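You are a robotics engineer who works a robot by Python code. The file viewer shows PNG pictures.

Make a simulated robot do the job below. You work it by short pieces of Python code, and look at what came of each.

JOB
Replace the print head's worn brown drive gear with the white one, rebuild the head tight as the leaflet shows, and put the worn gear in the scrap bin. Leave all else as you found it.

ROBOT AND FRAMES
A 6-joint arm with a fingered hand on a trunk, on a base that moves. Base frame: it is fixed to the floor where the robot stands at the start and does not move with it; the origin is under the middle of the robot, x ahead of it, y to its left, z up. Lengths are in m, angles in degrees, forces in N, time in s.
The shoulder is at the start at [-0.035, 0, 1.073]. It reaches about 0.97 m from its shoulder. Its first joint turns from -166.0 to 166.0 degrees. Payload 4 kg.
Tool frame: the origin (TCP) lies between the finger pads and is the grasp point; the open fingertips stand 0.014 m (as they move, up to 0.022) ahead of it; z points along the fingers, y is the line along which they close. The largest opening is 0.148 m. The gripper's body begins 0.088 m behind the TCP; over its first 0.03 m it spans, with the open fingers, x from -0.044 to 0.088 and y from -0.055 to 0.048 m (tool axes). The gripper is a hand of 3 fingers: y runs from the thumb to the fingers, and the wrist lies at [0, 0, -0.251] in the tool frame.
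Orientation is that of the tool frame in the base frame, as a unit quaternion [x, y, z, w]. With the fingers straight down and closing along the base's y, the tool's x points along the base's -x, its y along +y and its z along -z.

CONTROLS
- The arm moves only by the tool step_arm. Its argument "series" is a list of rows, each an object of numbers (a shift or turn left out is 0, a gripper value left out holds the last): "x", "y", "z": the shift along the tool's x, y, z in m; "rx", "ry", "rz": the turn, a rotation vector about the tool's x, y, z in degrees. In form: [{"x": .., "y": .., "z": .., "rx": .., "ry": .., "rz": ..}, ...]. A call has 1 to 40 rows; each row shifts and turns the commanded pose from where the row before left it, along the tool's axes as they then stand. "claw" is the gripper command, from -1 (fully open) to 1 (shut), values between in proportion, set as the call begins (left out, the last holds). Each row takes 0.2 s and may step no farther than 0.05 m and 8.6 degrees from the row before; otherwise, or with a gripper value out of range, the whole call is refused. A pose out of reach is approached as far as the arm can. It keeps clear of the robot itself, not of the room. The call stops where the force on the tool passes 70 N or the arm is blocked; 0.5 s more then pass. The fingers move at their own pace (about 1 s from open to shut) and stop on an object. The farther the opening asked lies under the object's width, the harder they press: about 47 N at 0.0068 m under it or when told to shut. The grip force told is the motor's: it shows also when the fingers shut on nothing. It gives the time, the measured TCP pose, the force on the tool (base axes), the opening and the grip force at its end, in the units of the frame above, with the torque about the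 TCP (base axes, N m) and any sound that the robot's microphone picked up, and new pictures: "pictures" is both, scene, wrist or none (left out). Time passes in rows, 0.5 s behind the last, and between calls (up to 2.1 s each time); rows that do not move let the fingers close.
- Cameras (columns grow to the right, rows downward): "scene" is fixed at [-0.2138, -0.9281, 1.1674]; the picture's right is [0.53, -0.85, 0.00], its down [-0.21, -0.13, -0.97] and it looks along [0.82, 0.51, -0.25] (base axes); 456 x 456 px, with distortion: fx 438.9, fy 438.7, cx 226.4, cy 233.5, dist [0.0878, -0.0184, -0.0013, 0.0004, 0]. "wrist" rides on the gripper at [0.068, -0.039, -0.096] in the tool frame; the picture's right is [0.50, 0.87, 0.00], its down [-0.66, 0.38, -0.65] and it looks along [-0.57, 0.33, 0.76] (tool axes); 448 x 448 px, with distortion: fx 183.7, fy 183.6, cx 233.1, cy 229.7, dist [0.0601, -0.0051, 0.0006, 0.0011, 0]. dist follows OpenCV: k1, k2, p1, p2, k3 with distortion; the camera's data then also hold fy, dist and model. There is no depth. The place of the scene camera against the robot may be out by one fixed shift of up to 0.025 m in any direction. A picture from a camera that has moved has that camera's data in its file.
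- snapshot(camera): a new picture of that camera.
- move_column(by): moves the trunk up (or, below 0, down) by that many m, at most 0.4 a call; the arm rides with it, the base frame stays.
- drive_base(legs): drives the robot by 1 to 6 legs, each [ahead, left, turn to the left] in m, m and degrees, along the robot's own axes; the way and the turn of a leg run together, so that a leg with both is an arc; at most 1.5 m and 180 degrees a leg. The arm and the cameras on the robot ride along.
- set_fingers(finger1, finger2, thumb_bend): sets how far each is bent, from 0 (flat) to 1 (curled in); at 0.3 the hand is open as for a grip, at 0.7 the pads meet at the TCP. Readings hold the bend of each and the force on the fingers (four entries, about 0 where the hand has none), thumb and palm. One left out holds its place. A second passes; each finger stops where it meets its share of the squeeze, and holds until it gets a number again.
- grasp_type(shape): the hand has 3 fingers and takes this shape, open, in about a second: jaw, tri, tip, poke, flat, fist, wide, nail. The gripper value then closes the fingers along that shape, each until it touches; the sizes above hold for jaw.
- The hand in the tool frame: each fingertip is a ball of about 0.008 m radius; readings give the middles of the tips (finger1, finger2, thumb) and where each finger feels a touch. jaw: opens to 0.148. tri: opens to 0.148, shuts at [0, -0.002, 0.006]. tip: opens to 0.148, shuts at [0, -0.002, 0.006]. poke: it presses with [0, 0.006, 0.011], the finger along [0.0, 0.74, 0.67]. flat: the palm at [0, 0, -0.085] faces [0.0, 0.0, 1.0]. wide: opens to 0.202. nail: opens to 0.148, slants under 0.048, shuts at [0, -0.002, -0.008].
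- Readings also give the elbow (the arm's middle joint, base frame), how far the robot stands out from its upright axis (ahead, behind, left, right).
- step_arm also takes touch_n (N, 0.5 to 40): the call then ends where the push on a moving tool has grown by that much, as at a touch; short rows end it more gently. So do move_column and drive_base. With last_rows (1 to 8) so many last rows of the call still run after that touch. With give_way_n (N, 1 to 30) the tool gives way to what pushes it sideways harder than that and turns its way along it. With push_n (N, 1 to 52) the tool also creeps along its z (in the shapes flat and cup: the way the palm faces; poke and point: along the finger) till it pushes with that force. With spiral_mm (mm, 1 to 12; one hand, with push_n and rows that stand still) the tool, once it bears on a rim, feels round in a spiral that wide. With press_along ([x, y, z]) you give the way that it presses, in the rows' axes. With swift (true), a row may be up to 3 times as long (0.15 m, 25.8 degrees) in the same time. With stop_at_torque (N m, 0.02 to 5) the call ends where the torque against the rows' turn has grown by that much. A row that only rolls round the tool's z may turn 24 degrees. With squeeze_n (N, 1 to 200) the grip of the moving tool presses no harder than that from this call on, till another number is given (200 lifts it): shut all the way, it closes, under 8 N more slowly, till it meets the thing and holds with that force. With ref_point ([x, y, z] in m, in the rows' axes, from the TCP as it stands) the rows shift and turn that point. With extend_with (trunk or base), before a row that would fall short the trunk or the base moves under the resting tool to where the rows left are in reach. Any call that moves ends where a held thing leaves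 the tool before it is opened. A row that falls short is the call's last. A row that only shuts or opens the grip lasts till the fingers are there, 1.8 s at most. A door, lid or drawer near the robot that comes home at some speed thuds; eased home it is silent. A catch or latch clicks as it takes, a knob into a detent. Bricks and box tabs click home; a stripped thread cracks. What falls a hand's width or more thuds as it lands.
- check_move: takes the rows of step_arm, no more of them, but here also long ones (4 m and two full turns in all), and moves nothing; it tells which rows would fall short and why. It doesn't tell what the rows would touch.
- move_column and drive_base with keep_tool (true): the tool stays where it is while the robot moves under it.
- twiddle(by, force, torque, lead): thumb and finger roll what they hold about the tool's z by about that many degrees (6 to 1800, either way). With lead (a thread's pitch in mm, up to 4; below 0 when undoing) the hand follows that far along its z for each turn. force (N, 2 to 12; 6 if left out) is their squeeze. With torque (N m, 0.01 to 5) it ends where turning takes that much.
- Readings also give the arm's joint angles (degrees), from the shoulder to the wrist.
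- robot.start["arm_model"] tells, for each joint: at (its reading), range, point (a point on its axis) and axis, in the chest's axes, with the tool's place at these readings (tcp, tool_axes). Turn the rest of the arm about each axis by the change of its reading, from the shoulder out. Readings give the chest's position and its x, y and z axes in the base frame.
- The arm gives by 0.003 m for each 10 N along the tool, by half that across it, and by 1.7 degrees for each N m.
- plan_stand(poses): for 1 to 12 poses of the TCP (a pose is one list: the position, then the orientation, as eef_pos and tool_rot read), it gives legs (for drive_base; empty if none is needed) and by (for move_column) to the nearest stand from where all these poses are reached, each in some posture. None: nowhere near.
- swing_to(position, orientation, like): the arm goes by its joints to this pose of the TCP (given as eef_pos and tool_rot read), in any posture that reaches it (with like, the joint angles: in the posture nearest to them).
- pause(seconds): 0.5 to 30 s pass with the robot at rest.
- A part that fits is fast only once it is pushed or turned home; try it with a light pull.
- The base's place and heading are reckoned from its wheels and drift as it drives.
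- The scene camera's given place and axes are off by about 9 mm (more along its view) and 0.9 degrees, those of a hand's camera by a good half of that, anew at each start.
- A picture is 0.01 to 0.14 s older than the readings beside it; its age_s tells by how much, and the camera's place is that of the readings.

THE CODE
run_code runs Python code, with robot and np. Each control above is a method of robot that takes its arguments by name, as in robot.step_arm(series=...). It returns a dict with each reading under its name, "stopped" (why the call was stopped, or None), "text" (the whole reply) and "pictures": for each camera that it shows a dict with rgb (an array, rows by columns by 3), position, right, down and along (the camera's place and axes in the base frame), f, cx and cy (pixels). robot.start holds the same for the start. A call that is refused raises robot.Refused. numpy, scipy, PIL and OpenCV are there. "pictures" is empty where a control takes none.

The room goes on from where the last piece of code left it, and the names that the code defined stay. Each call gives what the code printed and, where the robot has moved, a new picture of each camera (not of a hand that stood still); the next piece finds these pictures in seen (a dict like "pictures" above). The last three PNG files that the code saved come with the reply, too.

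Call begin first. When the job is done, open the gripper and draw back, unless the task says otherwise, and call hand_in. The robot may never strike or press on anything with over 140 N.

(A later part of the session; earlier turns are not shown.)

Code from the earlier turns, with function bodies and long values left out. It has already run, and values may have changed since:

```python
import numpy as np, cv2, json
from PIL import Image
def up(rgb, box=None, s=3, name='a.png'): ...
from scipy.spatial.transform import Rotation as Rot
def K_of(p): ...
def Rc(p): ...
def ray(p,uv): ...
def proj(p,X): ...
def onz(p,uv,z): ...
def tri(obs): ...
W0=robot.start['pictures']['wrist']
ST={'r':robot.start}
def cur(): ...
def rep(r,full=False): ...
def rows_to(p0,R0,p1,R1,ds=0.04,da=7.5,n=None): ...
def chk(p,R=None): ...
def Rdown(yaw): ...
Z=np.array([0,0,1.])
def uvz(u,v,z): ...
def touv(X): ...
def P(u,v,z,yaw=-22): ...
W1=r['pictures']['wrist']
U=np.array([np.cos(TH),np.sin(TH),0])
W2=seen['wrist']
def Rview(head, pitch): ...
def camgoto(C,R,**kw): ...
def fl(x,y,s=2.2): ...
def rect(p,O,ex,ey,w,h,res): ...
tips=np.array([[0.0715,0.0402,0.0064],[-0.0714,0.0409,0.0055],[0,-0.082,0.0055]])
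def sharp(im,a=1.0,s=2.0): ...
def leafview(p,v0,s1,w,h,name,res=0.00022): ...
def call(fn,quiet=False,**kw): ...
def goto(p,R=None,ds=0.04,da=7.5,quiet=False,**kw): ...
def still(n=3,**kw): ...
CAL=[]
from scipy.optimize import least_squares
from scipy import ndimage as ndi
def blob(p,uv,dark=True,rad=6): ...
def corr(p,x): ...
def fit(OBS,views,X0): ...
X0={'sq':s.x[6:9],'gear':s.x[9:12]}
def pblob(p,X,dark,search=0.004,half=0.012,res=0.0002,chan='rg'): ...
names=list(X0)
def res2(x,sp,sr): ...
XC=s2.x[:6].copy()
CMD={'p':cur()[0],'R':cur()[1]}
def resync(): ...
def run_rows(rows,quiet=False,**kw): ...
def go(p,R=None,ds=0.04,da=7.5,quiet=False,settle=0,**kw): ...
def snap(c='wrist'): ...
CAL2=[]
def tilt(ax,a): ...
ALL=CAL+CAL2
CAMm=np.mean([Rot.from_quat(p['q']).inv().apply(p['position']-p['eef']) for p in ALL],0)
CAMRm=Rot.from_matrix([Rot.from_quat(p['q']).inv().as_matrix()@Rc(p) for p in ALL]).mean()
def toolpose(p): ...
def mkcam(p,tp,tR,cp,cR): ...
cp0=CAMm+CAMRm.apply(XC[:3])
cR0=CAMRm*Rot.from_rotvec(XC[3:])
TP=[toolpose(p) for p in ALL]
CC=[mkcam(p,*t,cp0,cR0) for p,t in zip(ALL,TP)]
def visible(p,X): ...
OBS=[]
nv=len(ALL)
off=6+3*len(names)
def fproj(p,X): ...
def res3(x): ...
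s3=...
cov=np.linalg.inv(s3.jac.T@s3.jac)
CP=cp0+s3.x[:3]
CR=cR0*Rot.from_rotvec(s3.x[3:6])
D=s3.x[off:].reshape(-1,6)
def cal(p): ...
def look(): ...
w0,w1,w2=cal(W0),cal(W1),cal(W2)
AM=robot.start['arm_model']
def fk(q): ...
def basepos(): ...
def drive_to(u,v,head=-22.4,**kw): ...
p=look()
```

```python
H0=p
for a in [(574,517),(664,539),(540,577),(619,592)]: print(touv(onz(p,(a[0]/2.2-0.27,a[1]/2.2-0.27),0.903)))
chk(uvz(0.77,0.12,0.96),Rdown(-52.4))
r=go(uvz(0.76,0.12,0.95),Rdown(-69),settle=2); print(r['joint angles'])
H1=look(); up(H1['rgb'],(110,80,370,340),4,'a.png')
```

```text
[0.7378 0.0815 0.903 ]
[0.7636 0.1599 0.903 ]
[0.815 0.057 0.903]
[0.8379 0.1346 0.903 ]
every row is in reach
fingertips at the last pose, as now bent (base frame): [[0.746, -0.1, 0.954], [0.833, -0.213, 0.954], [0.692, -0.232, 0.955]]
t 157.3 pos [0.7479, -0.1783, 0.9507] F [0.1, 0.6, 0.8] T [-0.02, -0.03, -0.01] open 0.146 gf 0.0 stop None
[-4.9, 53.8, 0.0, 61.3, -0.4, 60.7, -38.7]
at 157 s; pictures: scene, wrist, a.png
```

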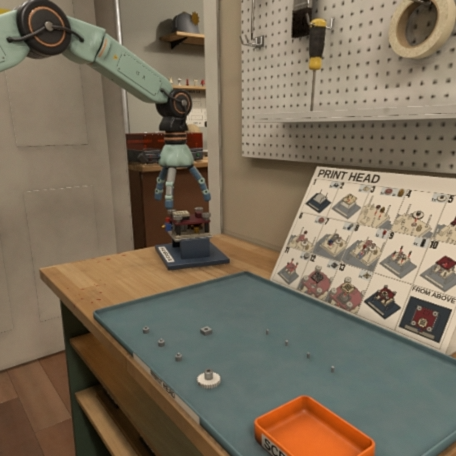

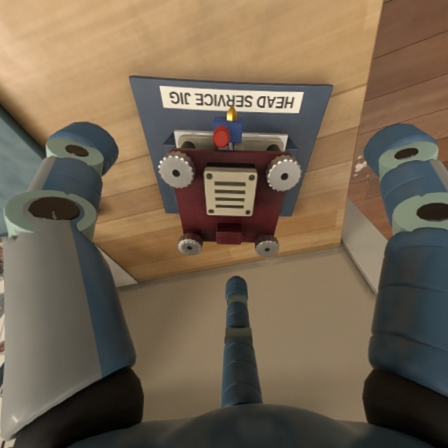

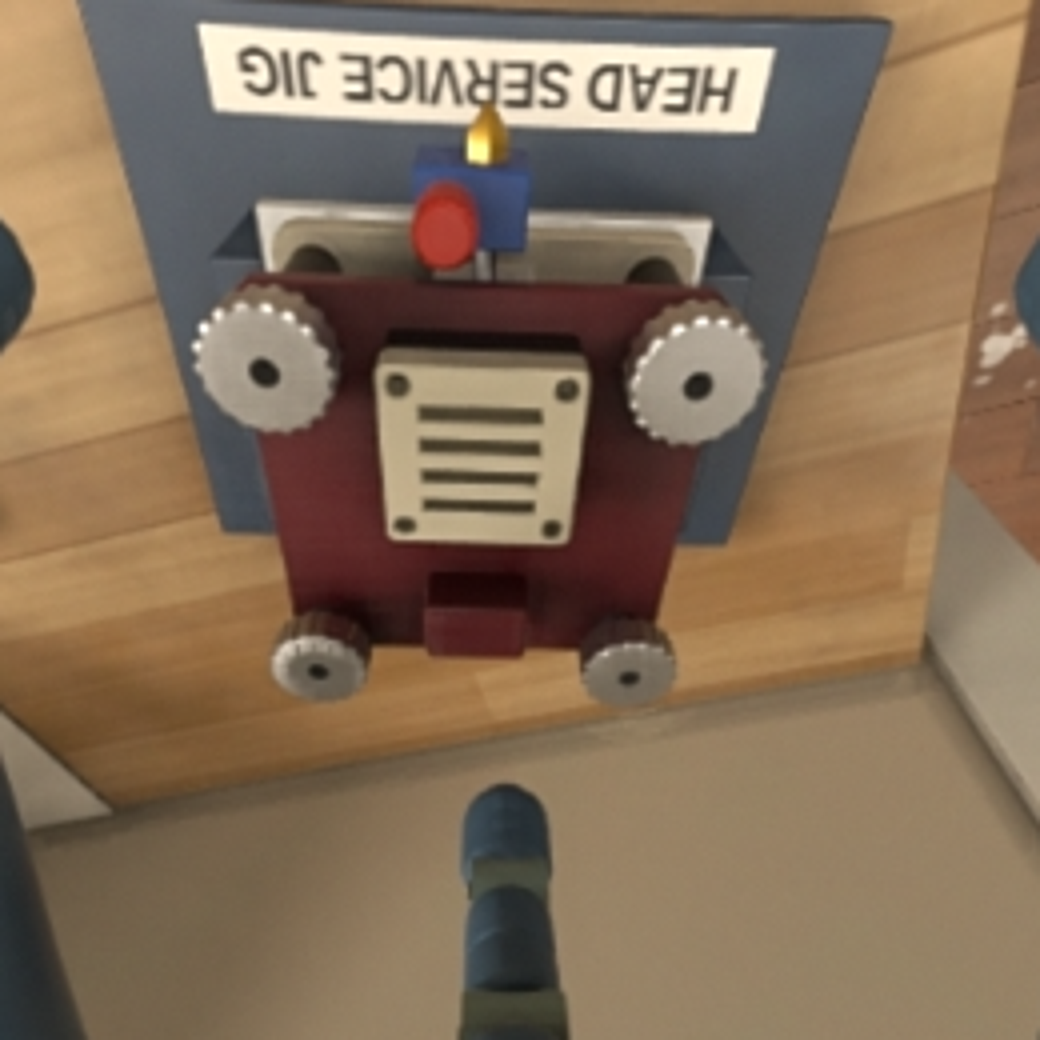

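```python
HV=[H1]
for yaw in (-69,-159,-249,21):
    if yaw==21: go(uvz(0.785,0.11,0.96),Rdown(-130),quiet=True)
    r=go(uvz(0.785,0.11,0.945),Rdown(yaw),settle=2); print(r['joint angles'])
    HV.append(look())
ims=[np.array(Image.fromarray(p['rgb']).crop((125,70,345,290)).resize((660,660),Image.BICUBIC)) for p in HV[1:]]
Image.fromarray(np.vstack([np.hstack(ims[:2]),np.hstack(ims[2:])])).save('a.png')
```

```text
t 158.0 pos [0.7648, -0.1954, 0.9455] F [-0.1, -0.1, 0.4] T [0.01, 0.02, 0.01] open 0.146 gf 0.1 stop None
[-3.9, 58.9, 0.0, 51.6, -0.3, 65.3, -39.9]
t 161.1 pos [0.7663, -0.196, 0.9457] F [-0.3, -0.2, 0.2] T [-0.03, 0.02, -0.01] open 0.146 gf 0.1 stop None
[-3.9, 59.0, 0.0, 51.3, -0.3, 65.5, 50.5]
t 164.0 pos [0.7674, -0.1956, 0.9442] F [0.3, -0.3, -0.3] T [-0.02, 0.02, -0.01] open 0.146 gf 0.0 stop None
[-3.9, 59.4, 0.0, 50.7, -0.3, 65.9, 140.6]
t 172.2 pos [0.7661, -0.1962, 0.945] F [-0.4, 0.6, -0.7] T [0.0, -0.01, 0.01] open 0.146 gf 0.0 stop None
[-3.7, 59.3, 0.0, 50.9, 0.0, 65.9, -129.8]
at 172 s; pictures: scene, wrist, a.png
```

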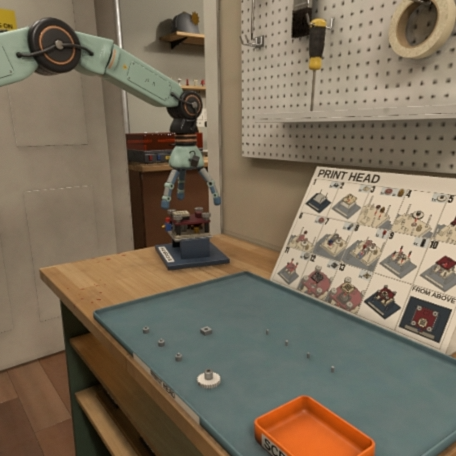

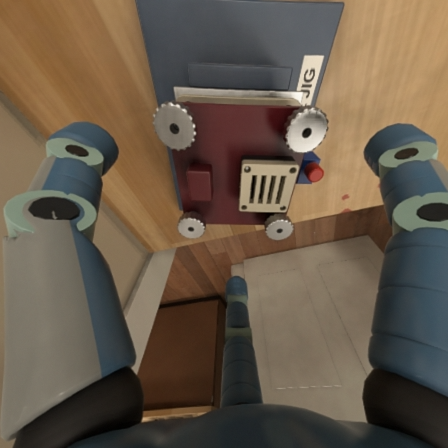

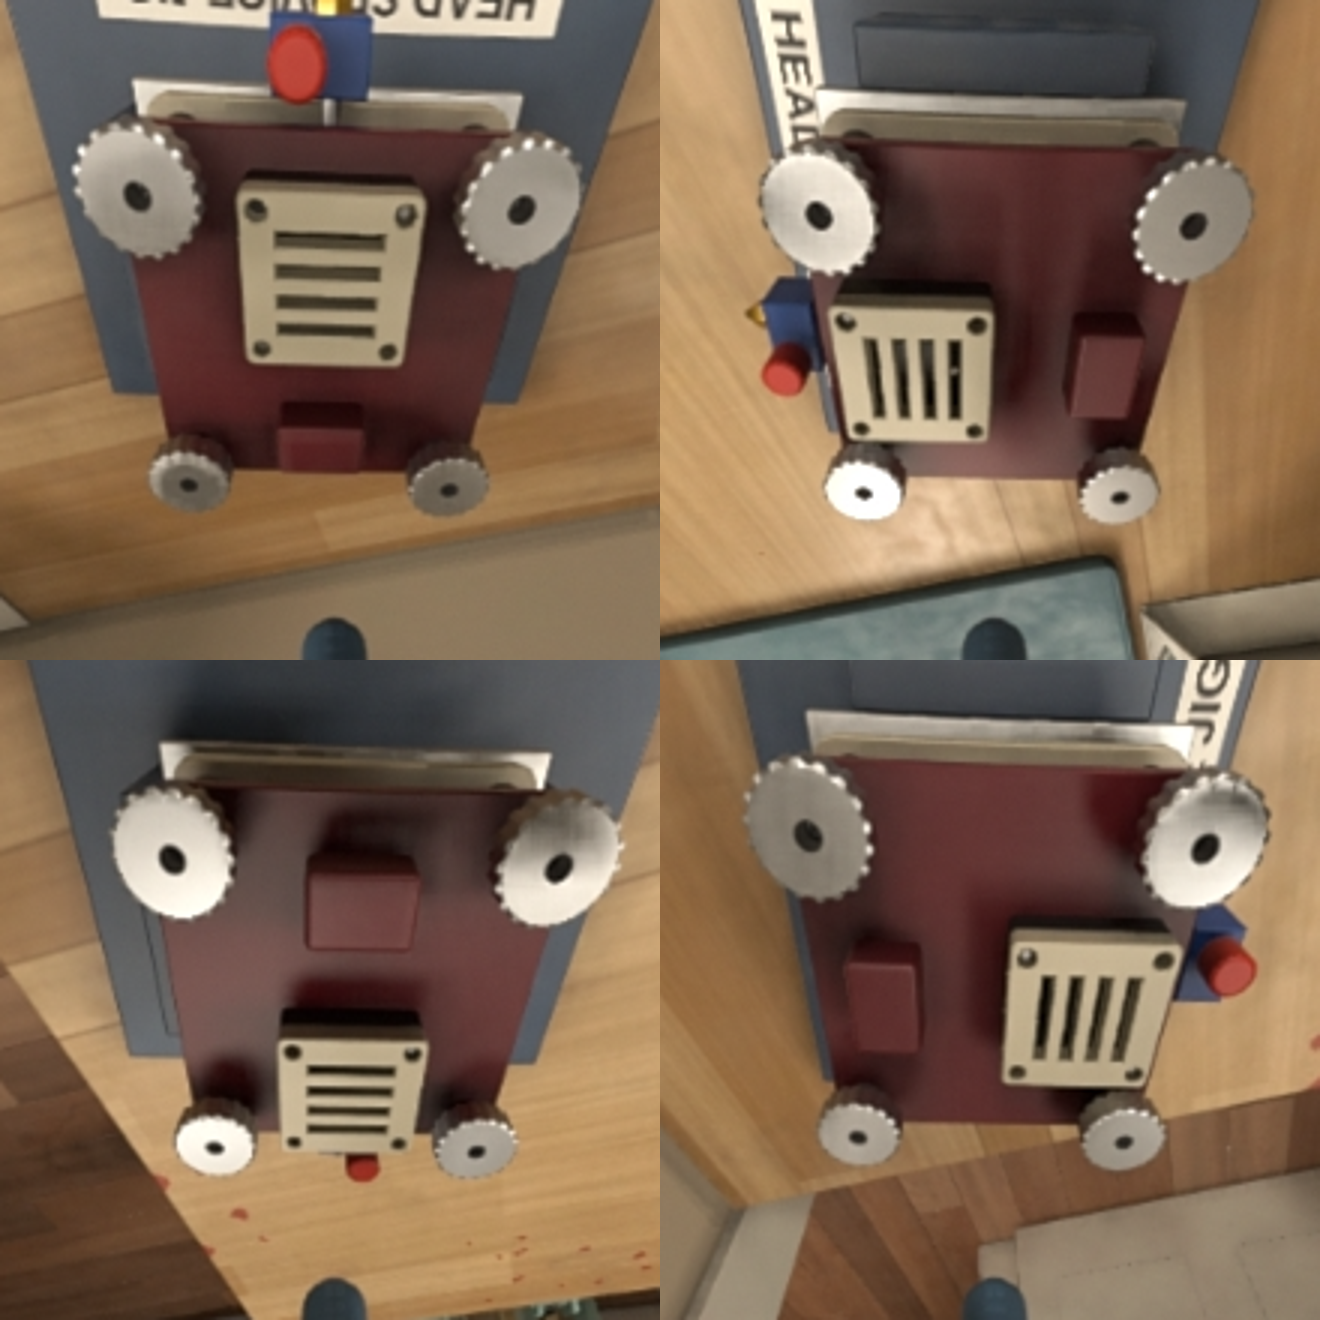

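```python
def mp(i,x,y):  # mosaic coords -> pixel in HV[i]
    x-=660*((i-1)%2); y-=660*((i-1)//2); return (125+(x+0.5)/3-0.5,70+(y+0.5)/3-0.5)
F={'FR':[(138,196),(864,493),(477,1152),(1206,848)],
   'FL':[(521,210),(818,215),(214,1148),(1123,1142)],
   'BR':[(188,485),(1120,497),(559,868),(808,835)],
   'BL':[(449,490),(1193,226),(172,860),(858,1137)],
   'gFR':[(256,210),(861,429),(399,1143),(1163,960)],
   'gFL':[(406,214),(845,322),(294,1142),(1134,1074)],
   'gBR':[(262,348),(975,431),(413,1054),(1027,957)],
   'gBL':[(387,351),(977,325),(292,1052),(1017,1072)]}
HP={}
for k,l in F.items():
    obs=[]
    for i,a in enumerate(l):
        uv=mp(i+1,*a)
        if k[0]!='g':
            b=blob(HV[i+1],uv,True,7)
            if b is not None: uv=b
        obs.append((HV[i+1],uv))
    X,e=tri(obs); HP[k]=X; print(k,touv(X),e)
JC=np.mean([HP[k] for k in ('FR','FL','BR','BL')],0)
a=(HP['BR']+HP['BL']-HP['FR']-HP['FL'])/2; b=(HP['FL']+HP['BL']-HP['FR']-HP['BR'])/2
print(np.linalg.norm(a),np.linalg.norm(b),np.degrees(np.arctan2(a[1],a[0])),np.degrees(np.arctan2(b[1],b[0]))-90,touv(JC))
JA=(np.degrees(np.arctan2(a[1],a[0]))+np.degrees(np.arctan2(b[1],b[0]))-90)/2
J={'c':np.array([JC[0],JC[1],0]),'a':JA}
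def jax():
    t=np.radians(J['a']); return np.array([np.cos(t),np.sin(t),0]),np.array([-np.sin(t),np.cos(t),0])
def jw(a,b,z): A,B=jax(); return J['c']+a*A+b*B+z*Z
def wj(X): A,B=jax(); d=X-J['c']; return np.array([d@A,d@B,d[2]])
for k in HP: print(k,wj(HP[k]))
for k,l in {'blkBR':[(1,280,470),(2,1130,417),(3,417,872),(4,846,961)],'blkFL':[(1,364,427),(2,1076,337),(3,307,948),(4,921,1050)],
            'cart':[(1,296,62),(2,783,374),(3,363,1170),(4,1232,969)],'whiteFR':[(1,134,80),(4,1193,727)],'whiteBL':[(2,1186,100),(3,161,742)]}.items():
    X,e=tri([(HV[i],mp(i,x,y)) for i,x,y in l]); print(k,wj(X),e)
```

```text
FR [0.7324 0.0812 0.9127] [0.0008, 0.001, 0.0005, 0.0003]
FL [0.7566 0.1576 0.9128] [0.0008, 0.0009, 0.0006, 0.0002]
BR [0.8089 0.0569 0.9127] [0.0006, 0.0008, 0.0007, 0.0005]
BL [0.8331 0.1332 0.9128] [0.0007, 0.0008, 0.0006, 0.0002]
gFR [0.7414 0.1034 0.9115] [0.0009, 0.0011, 0.0005, 0.0002]
gFL [0.751  0.1341 0.9116] [0.001, 0.0011, 0.0005, 0.0002]
gBR [0.7721 0.0936 0.9115] [0.0008, 0.0011, 0.0004, 0.0002]
gBL [0.7818 0.1243 0.9116] [0.0009, 0.001, 0.0006, 0.0003]
0.0802626024001432 0.08010211510259826 -40.040308869713094 -40.02806710533509 [0.7827 0.1072 0.9127]
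FR [-0.0401 -0.0401  0.9127]
FL [-0.0401  0.0401  0.9128]
BR [ 0.0402 -0.0401  0.9127]
BL [0.0401 0.04   0.9128]
gFR [-0.0382 -0.0162  0.9115]
gFL [-0.0384  0.016   0.9116]
gBR [-0.0061 -0.0162  0.9115]
gBL [-0.0061  0.016   0.9116]
blkBR [ 0.0378 -0.0122  0.9081] [0.0009, 0.0017, 0.0012, 0.0007]
blkFL [0.0202 0.0121 0.908 ] [0.0007, 0.0012, 0.001, 0.0002]
cart [-0.0619 -0.0078  0.8982] [0.0006, 0.0008, 0.0007, 0.0005]
whiteFR [-0.0519 -0.0532  0.8486] [0.0004, 0.0004]
whiteBL [0.0521 0.0534 0.8503] [0.0002, 0.0002]
at 172 s; pictures: none, as the robot has not moved
```

```python
r=go(uvz(0.70,0.10,0.99),Rdown(-100))
r=go(uvz(0.46,0.05,0.97),Rdown(-232),settle=2)
E1=look()
r=go(uvz(0.42,0.20,0.97),Rdown(-172),settle=2)
E2=look()
up(E1['rgb'],None,2.2,'a.png');up(E2['rgb'],None,2.2,'b.png')
```

```text
t 176.2 pos [0.6838, -0.1715, 0.9899] F [0.5, 0.3, 0.3] T [0.01, 0.03, -0.02] open 0.146 gf 0.0 stop None
t 180.4 pos [0.4447, -0.1301, 0.9674] F [0.3, -0.6, 0.2] T [-0.03, -0.02, -0.01] open 0.146 gf 0.1 stop None
t 182.6 pos [0.4619, 0.0264, 0.97] F [0.8, -1.1, 0.4] T [-0.01, 0.0, 0.03] open 0.146 gf 0.1 stop None
at 183 s; pictures: scene, wrist, a.png, b.png
```

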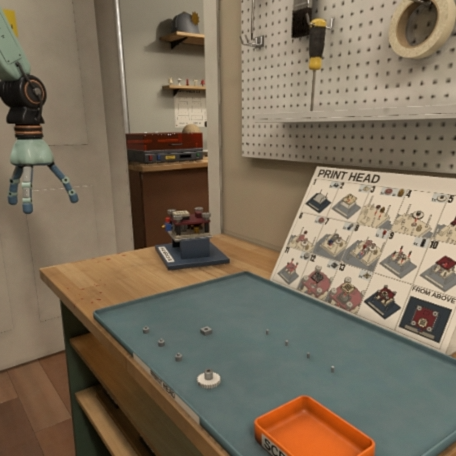

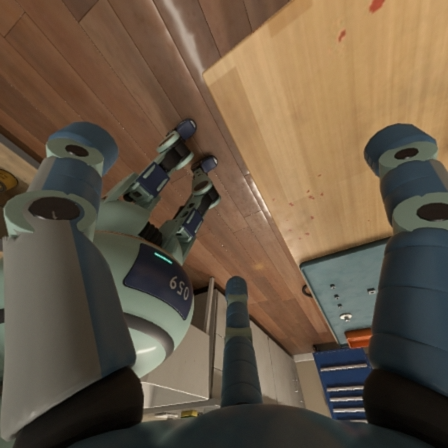

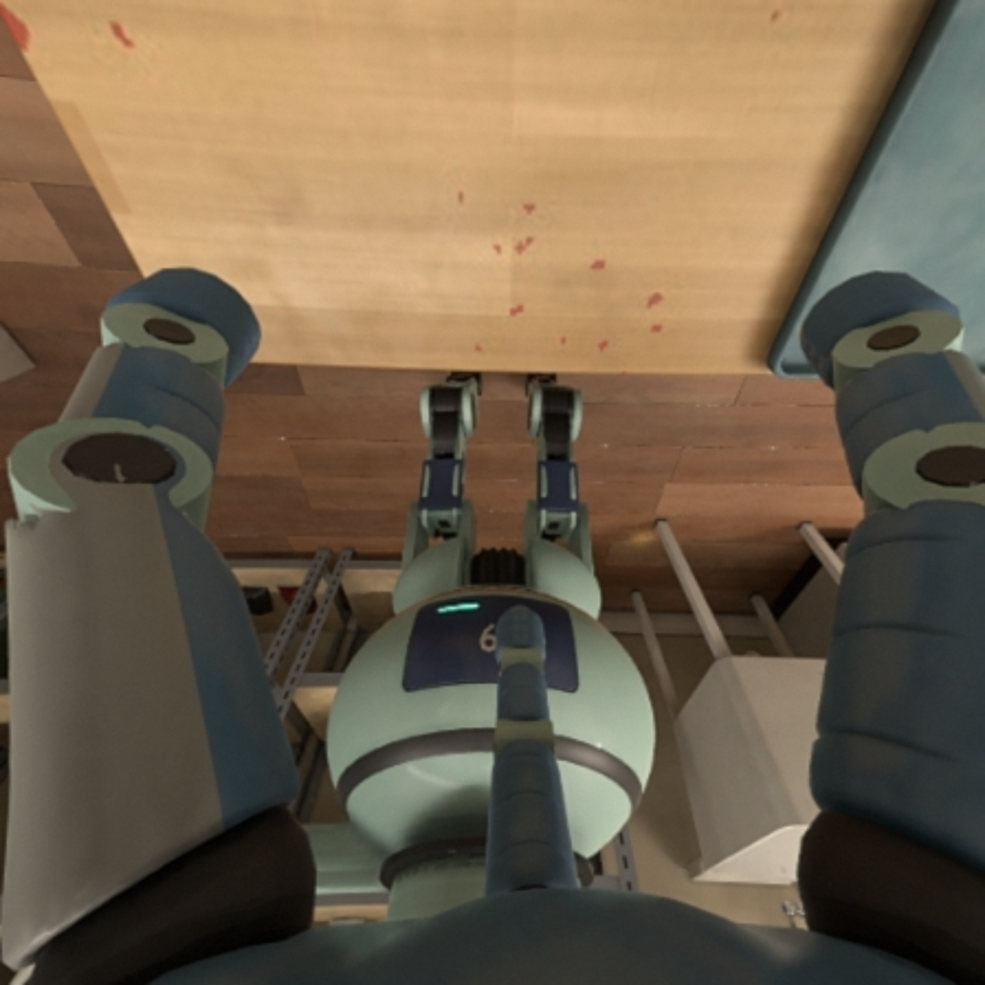

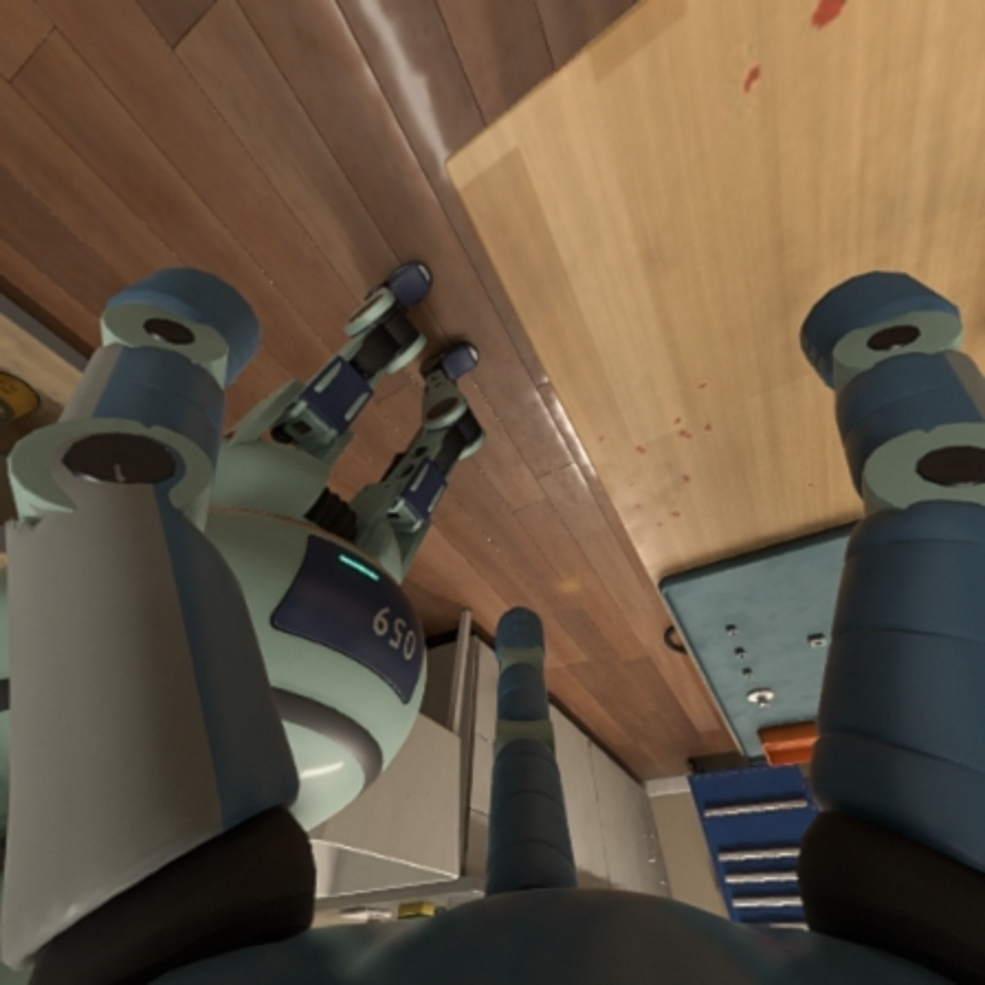

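```python
f=lambda a,b:(a/2.2-0.27,b/2.2-0.27)
for p,a in [(E1,f(300,365)),(E1,f(700,373)),(E2,f(446,162)),(E2,f(600,475))]: print('edge',touv(onz(p,a,0.782)))
print(tri([(E1,f(597,265)),(E2,f(688,478))])[0], touv(tri([(E1,f(655,300)),(E2,f(676,514))])[0]))
for a in [f(430,275),f(477,352)]: print('toe',touv(onz(E2,a,0.02)))
print('led',touv(tri([(E1,f(458,608)),(E2,f(358,568))])[0]))
print('knee',touv(tri([(E1,f(447,410)),(E2,f(398,337))])[0]))
print(basepos())
```

```text
edge [0.4154 0.1989 0.782 ]
edge [ 0.4157 -0.0803  0.782 ]
edge [0.4165 0.2749 0.782 ]
edge [0.4157 0.0445 0.782 ]
[ 0.4452 -0.1806  0.7805] [ 0.4611 -0.0379  0.7777]
toe [0.1873 0.1617 0.02  ]
toe [ 0.1889 -0.033   0.02  ]
led [0.2114 0.0982 0.8402]
knee [0.197  0.1596 0.429 ]
(array([0.1132, 0.0696]), -22.6)
at 183 s; pictures: none, as the robot has not moved
```

```python
r=go(uvz(0.55,0.05,0.97),Rdown(-69))
r=drive_to(0.143,0.05)
for k in ('BL','BR'): chk(jw(*wj(HP[k])[:2],0.95),Rdown(-69))
R=Rview(-40,30)
C=jw(-0.17,0,0.90); p=C-R.apply(CP); print(wj(p),[wj(t) for t in p+R.apply(tips)])
R=Rview(10,25); C=jw(-0.11,-0.15,0.915); p=C-R.apply(CP); print(wj(p),[wj(t) for t in p+R.apply(tips)]); chk(p,R)
```

```text
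t 185.8 pos [0.527, -0.1624, 0.97] F [0.4, 0.0, -0.3] T [0.02, -0.04, 0.02] open 0.146 gf 0.1 stop None
t 187.2 pos [0.5463, -0.1905, 0.9702] F [-0.2, 0.1, 0.3] T [-0.01, -0.02, -0.02] open 0.146 gf 0.1 stop None
[0.029846476579467568, -0.019492744400494925, 0.20000000000000284] (array([0.1363, 0.0477]), -22.4) [0.529, 0.26, 0.37, 0.26]
every row is in reach
fingertips at the last pose, as now bent (base frame): [[0.835, -0.113, 0.942], [0.886, -0.246, 0.942], [0.745, -0.223, 0.943]]
every row is in reach
fingertips at the last pose, as now bent (base frame): [[0.783, -0.174, 0.942], [0.834, -0.307, 0.942], [0.694, -0.285, 0.943]]
[-0.0599  0.0048  0.856 ] [array([-0.093 ,  0.0753,  0.8295]), array([0.0141, 0.0045, 0.8923]), array([-0.0926, -0.0663,  0.8307])]
[-0.0456 -0.0659  0.8615] [array([-0.1223, -0.0475,  0.838 ]), array([ 0.004 , -0.0071,  0.8913]), array([-0.0136, -0.1382,  0.8392])]
every row is in reach
fingertips at the last pose, as now bent (base frame): [[0.642, -0.156, 0.837], [0.764, -0.206, 0.889], [0.666, -0.296, 0.838]]
at 187 s; pictures: scene, wrist
```

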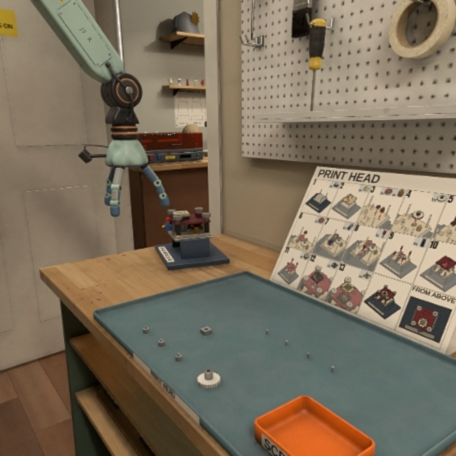

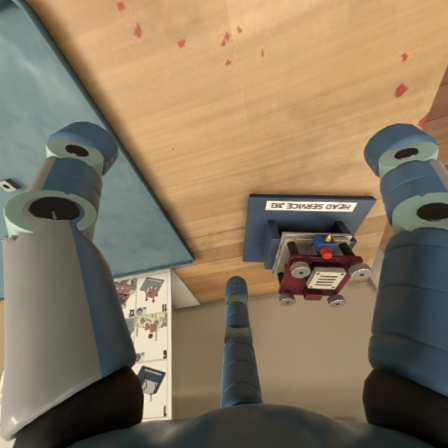

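```python
def camgo(C,R,**kw): return go(np.array(C)-R.apply(CP),R,**kw)
def sideview(head,dist,z,pitch,tgt=None,dry=False):
    if tgt is None: tgt=jw(0,0,0)
    h=np.radians(head); d=np.array([np.cos(h),np.sin(h),0]); R=Rview(head,pitch)
    C=np.array([tgt[0],tgt[1],z])-d*dist; p=C-R.apply(CP); print('tips',[wj(t).round(3) for t in p+R.apply(tips)])
    return p,R
p,R=sideview(-40,0.21,0.915,48)
r=go(p+0.05*Z-0.04*U,R); r=go(p,R,touch_n=4,settle=1); print(r['joint angles'])
SV1=look(); up(SV1['rgb'][::-1,::-1].copy(),(120,130,310,320),6,'a.png')
```

```text
tips [array([-0.115,  0.075,  0.872]), array([-0.033,  0.004,  0.965]), array([-0.115, -0.066,  0.873])]
t 189.2 pos [0.6607, -0.1212, 0.9553] F [-0.4, -0.1, -0.7] T [0.01, 0.01, 0.0] open 0.146 gf 0.1 stop None
t 192.3 pos [0.6984, -0.1385, 0.9032] F [0.8, 0.0, -0.2] T [-0.03, 0.01, 0.03] open 0.146 gf 0.0 stop None
[-20.6, 42.8, 0.0, 120.0, -131.3, 39.1, 105.2]
at 192 s; pictures: scene, wrist, a.png
```

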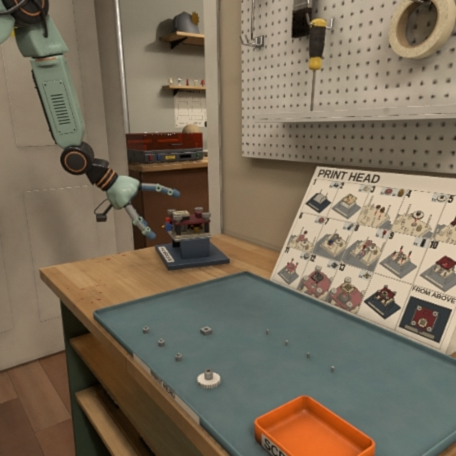

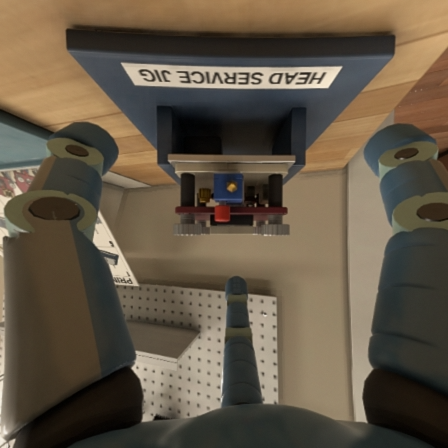

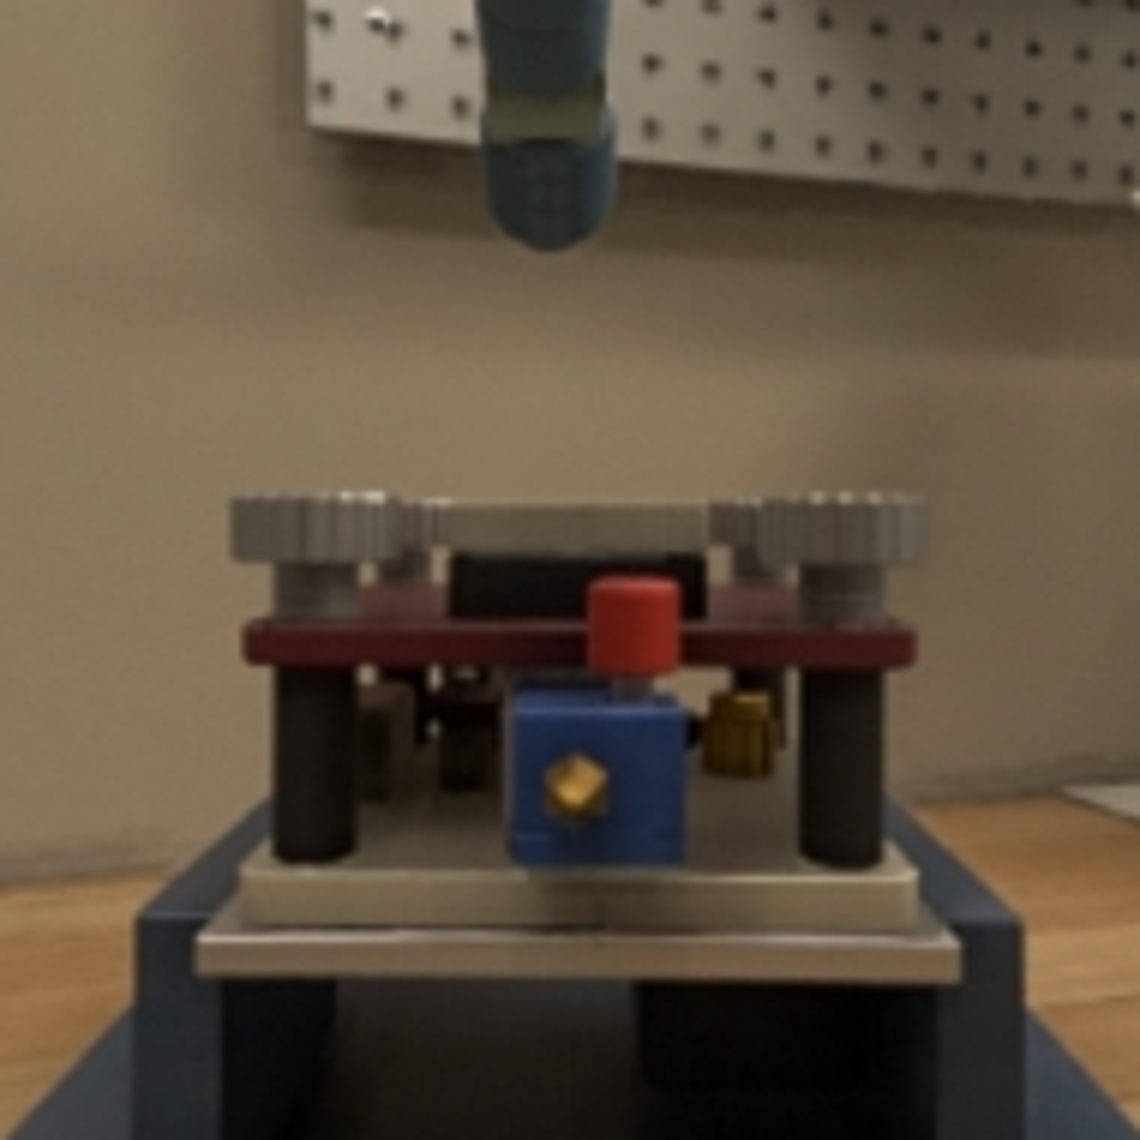

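```python
r=go(p+0.05*Z-0.04*U,R); r=go(uvz(0.57,0.03,0.97),Rdown(-69),settle=1); print(r['joint angles'])
def claw_for(w): return float(np.clip(1-2*w/0.148,-1,1))
def still(n=3,**kw): return run_rows([dict(x=0)]*n,**kw)
def fingerviews(name,ws,shape):
    ims=[]
    for w in ws:
        r=still(4,claw=claw_for(w),quiet=True); p=look(); print(w,r['opening'],r['fingertips'])
        tp,tR=p['tp'],p['tR']
        row=[]
        for j,ang in ((2,-90),(0,30)):
            e=tR.apply([np.cos(np.radians(ang)),np.sin(np.radians(ang)),0]); z=tR.apply([0,0,1])
            im=rect(p,tp-0.01*e-0.06*z,e,z,0.08,0.08,0.00025)[:320,:320].copy()
            rho=0.008+r['opening']/2; zz=0.006 if shape=='tip' else -0.008
            cv2.circle(im,(int((rho+0.01)/0.00025),int((0.06+zz)/0.00025)),32,(255,255,0),1)
            for g in range(0,320,40): cv2.line(im,(g,0),(g,6),(255,0,0)); cv2.line(im,(0,g),(6,g),(255,0,0))
            cv2.line(im,(40,0),(40,320),(255,0,0))
            row.append(im)
        ims.append(np.vstack(row))
    Image.fromarray(np.hstack(ims)).save(name)
fingerviews('a.png',[0.04,0.026,0.013],'tip')
call('grasp_type',shape='nail'); fingerviews('b.png',[0.04,0.026,0.013],'nail')
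call('grasp_type',shape='tip')
```

```text
t 193.2 pos [0.6604, -0.1208, 0.955] F [0.2, -0.5, 0.3] T [-0.06, -0.01, 0.01] open 0.146 gf 0.0 stop None
t 195.3 pos [0.5398, -0.1884, 0.9687] F [0.6, 0.1, 0.0] T [0.0, 0.0, -0.01] open 0.146 gf 0.1 stop None
[2.2, 24.0, 0.0, 117.0, 0.4, 34.8, -45.8]
0.04 0.0405 [[0.0242, 0.0142, 0.0065], [-0.024, 0.0141, 0.006], [-0.0003, -0.0293, 0.0061]]
0.026 0.0263 [[0.0182, 0.0096, 0.0064], [-0.0181, 0.0111, 0.0059], [0.0003, -0.021, 0.006]]
0.013 0.0133 [[0.0127, 0.0067, 0.0057], [-0.0124, 0.0065, 0.0058], [-0.0007, -0.0133, 0.006]]
t 201.9 pos [0.5399, -0.1885, 0.9686] F [0.0, -0.5, 0.0] T [0.03, -0.01, 0.03] open 0.1409 gf 0.1 stop None
0.04 0.0392 [[0.0244, 0.0145, -0.0083], [-0.0245, 0.0141, -0.0083], [0.0002, -0.0283, -0.0078]]
0.026 0.0257 [[0.0169, 0.0105, -0.0082], [-0.0176, 0.0115, -0.0076], [0.0004, -0.0217, -0.0076]]
0.013 0.0131 [[0.0136, 0.0067, -0.0081], [-0.0116, 0.0068, -0.0081], [0.0007, -0.0134, -0.0083]]
t 209.3 pos [0.5399, -0.1885, 0.9686] F [-0.7, -0.1, -0.5] T [0.03, 0.0, 0.01] open 0.143 gf 0.1 stop None
at 209 s; pictures: scene, wrist, a.png, b.png
```

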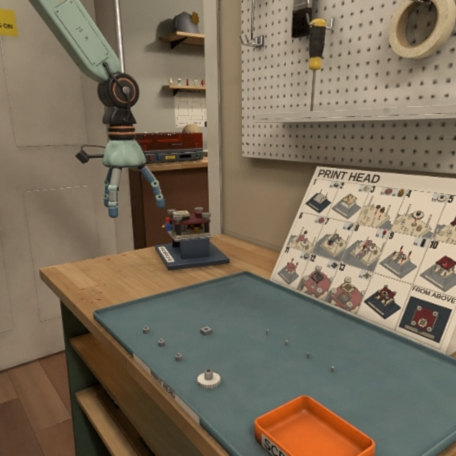

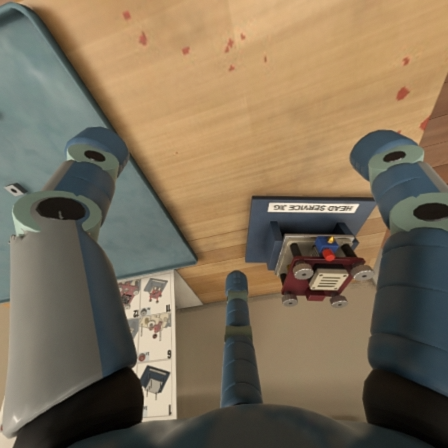

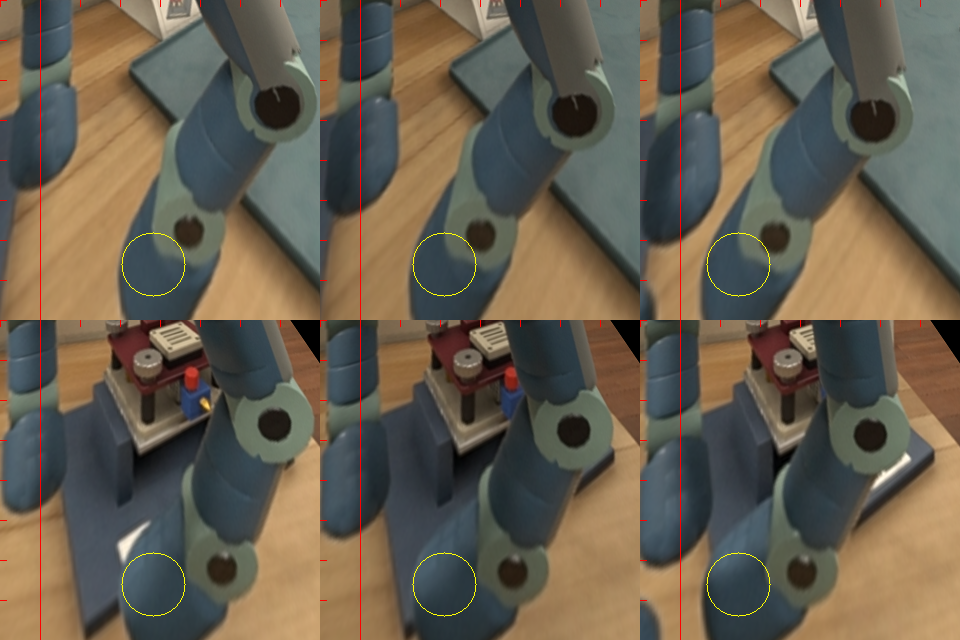

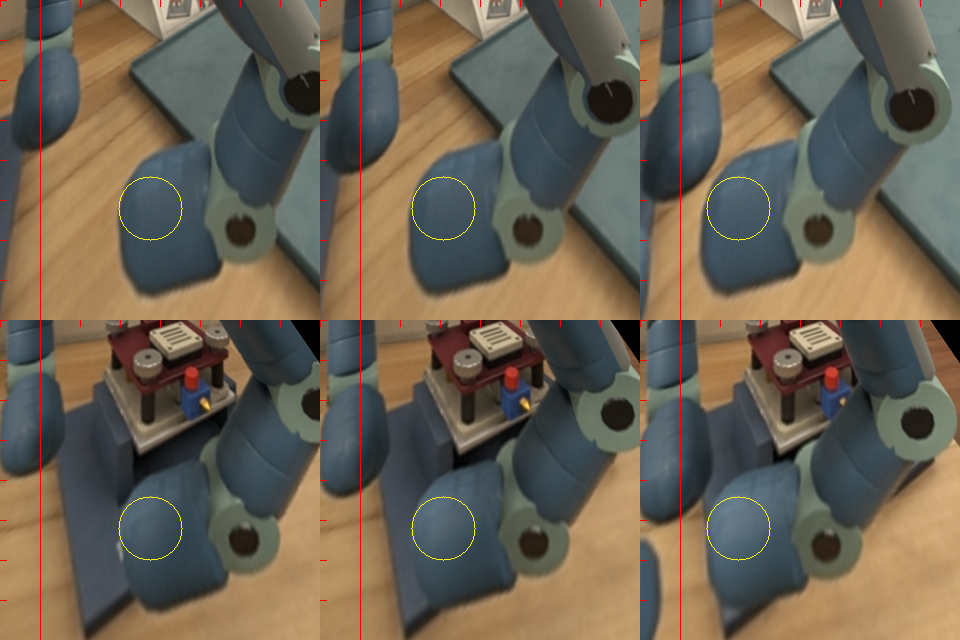

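```python
def hblob(p,X,dark=True,search=0.003,half=0.009,res=0.0002,ring=0.005,frac=0.5,ch=0):
    A,B=jax(); O=X+half*A+half*B; n=int(round(2*half/res))
    im=rect(p,O,-B,-A,2*half,2*half,res)[:n,:n].astype(np.float32)
    if (im.sum(2)==0).mean()>0.1: return None
    g=cv2.GaussianBlur(im[...,ch],(0,0),1.5)
    if dark: g=-g
    c=n//2; w=int(search/res); sub=cv2.GaussianBlur(g,(0,0),4)[c-w:c+w,c-w:c+w]; iy,ix=np.unravel_index(np.argmax(sub),sub.shape); iy+=c-w; ix+=c-w
    yy,xx=np.mgrid[:n,:n]; rr=np.hypot(yy-iy,xx-ix)*res
    lo=np.median(g[(rr>ring*0.8)&(rr<ring*1.1)]); pk=g[iy,ix]
    if pk-lo<20: return None
    lab,_=ndi.label(g>lo+frac*(pk-lo)); m=ndi.binary_fill_holes(lab==lab[iy,ix])
    if m[0].any() or m[-1].any() or m[:,0].any() or m[:,-1].any(): return None
    yy,xx=np.nonzero(m); return O-B*xx.mean()*res-A*yy.mean()*res
NUT={'FR':(-0.04,-0.04),'FL':(-0.04,0.04),'BR':(0.04,-0.04),'BL':(0.04,0.04)}
ZN=0.9127
obs={k:[] for k in NUT}
for yaw in (-69,-159,-249,-339+360):
    if yaw==21: go(jw(0,0,0.945),Rdown(-130),quiet=True)
    r=go(jw(0,0,0.945),Rdown(yaw),settle=2,quiet=True); p=look()
    for k,(a,b) in NUT.items():
        X=hblob(p,jw(a,b,ZN),search=0.006,half=0.012)
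        if X is not None: obs[k].append((p,proj(p,X)[0])); print(yaw,k,(wj(X)[:2]*1000).round(1),end='; ')
    print()
for k in NUT: X,e=tri(obs[k]); HP[k]=X; print(k,wj(X),e)
```

```text
-69 FR [-40.  -40.7]; -69 FL [-39.9  40. ]; -69 BR [ 40.7 -41. ]; -69 BL [40.9 39.7]; 
-159 FR [-39.9 -40.1]; -159 FL [-39.8  39.5]; -159 BR [ 40.1 -40.2]; -159 BL [40.2 39.6]; 
-249 FR [-41.3 -40.6]; -249 FL [-41.1  39.8]; -249 BR [ 39.4 -40.6]; -249 BL [39.2 39.6]; 
21 FR [-40.7 -40.4]; 21 FL [-40.4  39.9]; 21 BR [ 39.5 -40.6]; 21 BL [39.8 39.7]; 
FR [-0.0403 -0.0404  0.9132] [0.0003, 0.0006, 0.0004, 0.0003]
FL [-0.0401  0.0396  0.9134] [0.0002, 0.0005, 0.0003, 0.0003]
BR [ 0.0398 -0.0405  0.9131] [0.0005, 0.0006, 0.0003, 0.0004]
BL [0.0398 0.0395 0.9135] [0.0003, 0.0004, 0.0003, 0.0003]
at 225 s; pictures: scene, wrist
```

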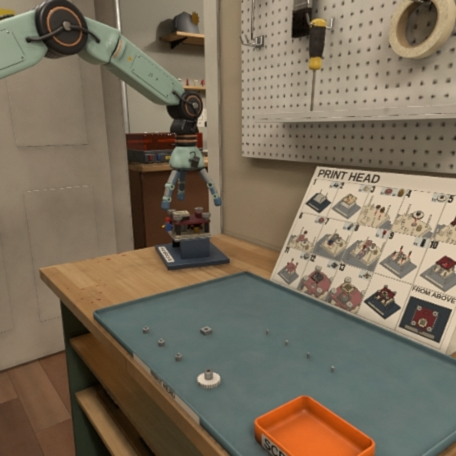

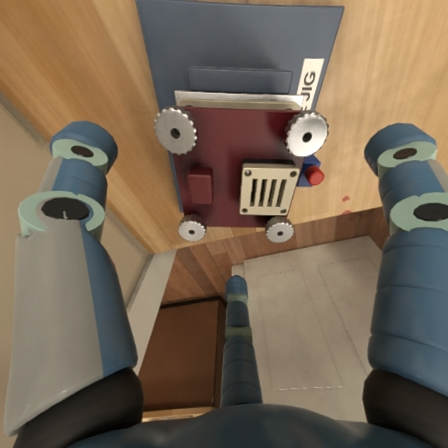

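```python
J['c']=J['c']+jax()[0]*-0.0002+jax()[1]*-0.00045; ZN=0.9131
JF={k:np.array([a,b,ZN]) for k,(a,b) in NUT.items()}
def Rth(th): return Rdown(th-70+ (J['a']+40))   # finger2 at jig angle th
def refine(p,feats,finder=None,verbose=True,sp=0.0005):
    obs=[]
    for k,x in feats.items():
        X=jw(*x); Y=(finder or hblob)(p,X)
        if Y is not None: obs.append((k,X,proj(p,Y)[0]))
    def mk(x): return mkcam(p,p['tp']+x[:3],Rot.from_rotvec(x[3:])*p['tR'],CP,CR)
    def res(x):
        q=mk(x); return np.concatenate([(fproj(q,X)-b)/0.2 for k,X,b in obs]+[x[:2]/0.002,x[2:3]/sp,x[3:]/np.radians(0.08)])
    s=least_squares(res,np.zeros(6),loss='soft_l1',x_scale=0.001); q=mk(s.x)
    if verbose: print('refine',[k for k,_,_ in obs],'res',(s.fun[:2*len(obs)]*0.2).round(1),'tcp(jig,mm)',(wj(q['tp'])*1000).round(2),'tilt',np.degrees(q['tR'].apply([0,0,1])[:2]).round(2))
    return q
def zoom(p,name='a.png',X=None,half=70,s=6,marks=()):
    c=proj(p,p['tp']+p['tR'].apply([0,0,0.01]) if X is None else X)[0]; x0,y0=int(c[0])-half,int(c[1])-half
    im=np.array(Image.fromarray(p['rgb']).crop((x0,y0,x0+2*half,y0+2*half)).resize((2*half*s,2*half*s),Image.BICUBIC))
    for M in marks:
        for m in (proj(p,M)-[x0,y0]+0.5)*s-0.5: cv2.circle(im,(int(round(m[0])),int(round(m[1]))),1,(0,255,0),-1)
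    if name: Image.fromarray(im).save(name)
    return im
def circ(c,r,n=36): t=np.linspace(0,2*np.pi,n,endpoint=False); return np.array(c)+r*np.stack([np.cos(t),np.sin(t),0*t],1)
r=go(jw(0.04,-0.04,0.94),Rth(10),claw=claw_for(0.032),settle=3); print(r['joint angles'])
p=look(); q=refine(p,JF)
zoom(q,marks=[circ([q['tp'][0],q['tp'][1],ZN],0.013)])
```

```text
t 228.1 pos [0.7699, -0.2549, 0.937] F [0.2, 0.1, 0.1] T [-0.02, 0.02, -0.01] open 0.0318 gf 0.1 stop None
[-1.0, 58.9, 0.0, 52.8, -0.3, 64.5, -51.2]
refine ['FR', 'BR'] res [-0.  -0.   0.1  0.1] tcp(jig,mm) [ 40.67 -38.86 937.59] tilt [-0.26 -0.07]
at 228 s; pictures: scene, wrist, a.png
```

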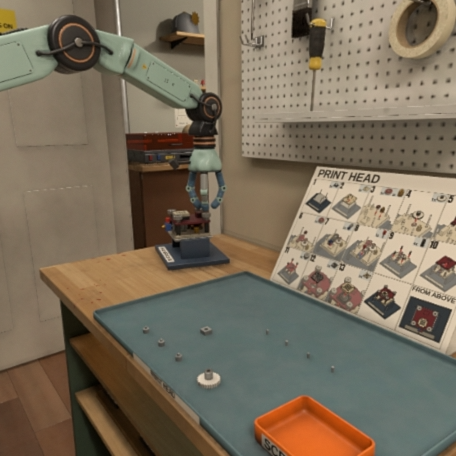

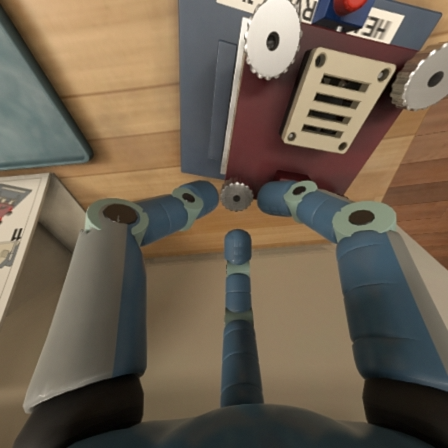

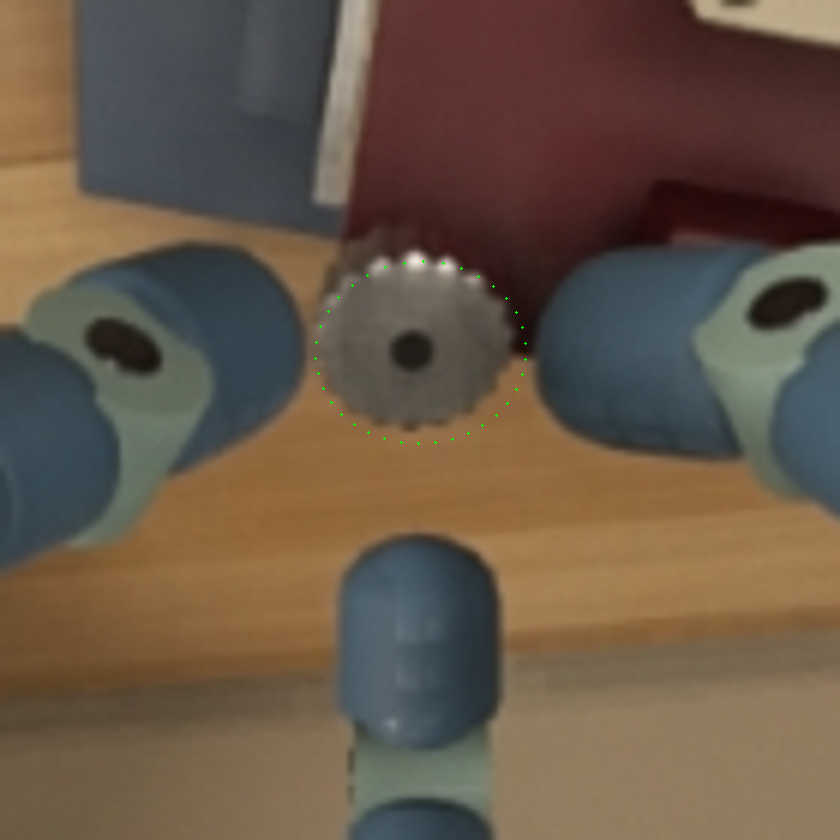

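```python
def rebias(q,rot=True):
    CMD['p']=q['tp'].copy()
    if rot: CMD['R']=q['tR']
def mf(r):
    A,B=jax(); F=np.array(r.get('mean force',r['ft_force'])); return np.array([F@A,F@B,F[2]]).round(2)
rebias(q)
r=go(jw(0.04,-0.04,0.926),Rth(10),settle=2); q=refine(look(),JF); rebias(q)
r=go(jw(0.04,-0.04,0.915),Rth(10),ds=0.004,touch_n=3,settle=2); q=refine(look(),JF)
print(r['text'])
zoom(q,marks=[circ([q['tp'][0],q['tp'][1],ZN],0.0125)])
```

```text
t 228.8 pos [0.7688, -0.2563, 0.9264] F [-0.1, -0.5, 0.7] T [0.03, 0.01, 0.01] open 0.0321 gf 0.0 stop None
refine ['FR', 'BR'] res [-0.1 -0.   0.2  0.1] tcp(jig,mm) [ 40.04 -40.2  926.83] tilt [0.19 0.19]
t 230.0 pos [0.7692, -0.2539, 0.9157] F [0.4, 0.1, 0.5] T [0.04, 0.01, -0.02] open 0.0321 gf 0.1 stop None
refine ['FR', 'BR'] res [-0.1 -0.   0.2  0. ] tcp(jig,mm) [ 39.68 -39.89 915.59] tilt [0.19 0.25]
time: 230.0
eef_pos: [0.7692, -0.2539, 0.9157]
tool_rot: [0.5, 0.866, 0.002, 0.0]
ft_force: [0.4, 0.1, 0.5]
mean force: [-0.49, -0.11, 0.64]
wrist_torque: [0.04, 0.01, -0.02]
opening: 0.0321
grasp_force: 0.1
shape: tip
bend: [0.62, 0.62, 0.61]
finger forces: [0.0, 0.0, 0.0, 0.1, 0.1, 0.0]
fingertips: [[0.0201, 0.0113, 0.0048], [-0.0203, 0.011, 0.0048], [-0.0001, -0.0244, 0.0066]]
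joint angles: [-0.8, 60.2, 0.0, 54.1, 0.2, 61.6, -51.7]
elbow: [0.468, -0.1375, 1.2969]
joints allow a turn about the tool's z of: [220.0, -120.0]
trunk travel left (down, up): [-0.315, 0.002]
robot x, y, heading: [0.1443, -0.0079, -22.4]
stands out: [0.734, 0.26, 0.369, 0.26]
chest position: [0.113, 0.0044, 1.1695]
chest axes: [[0.9225, -0.3795, -0.07], [0.3804, 0.9248, 0.0], [0.0647, -0.0266, 0.9975]]
at 230 s; pictures: scene, wrist, a.png
```

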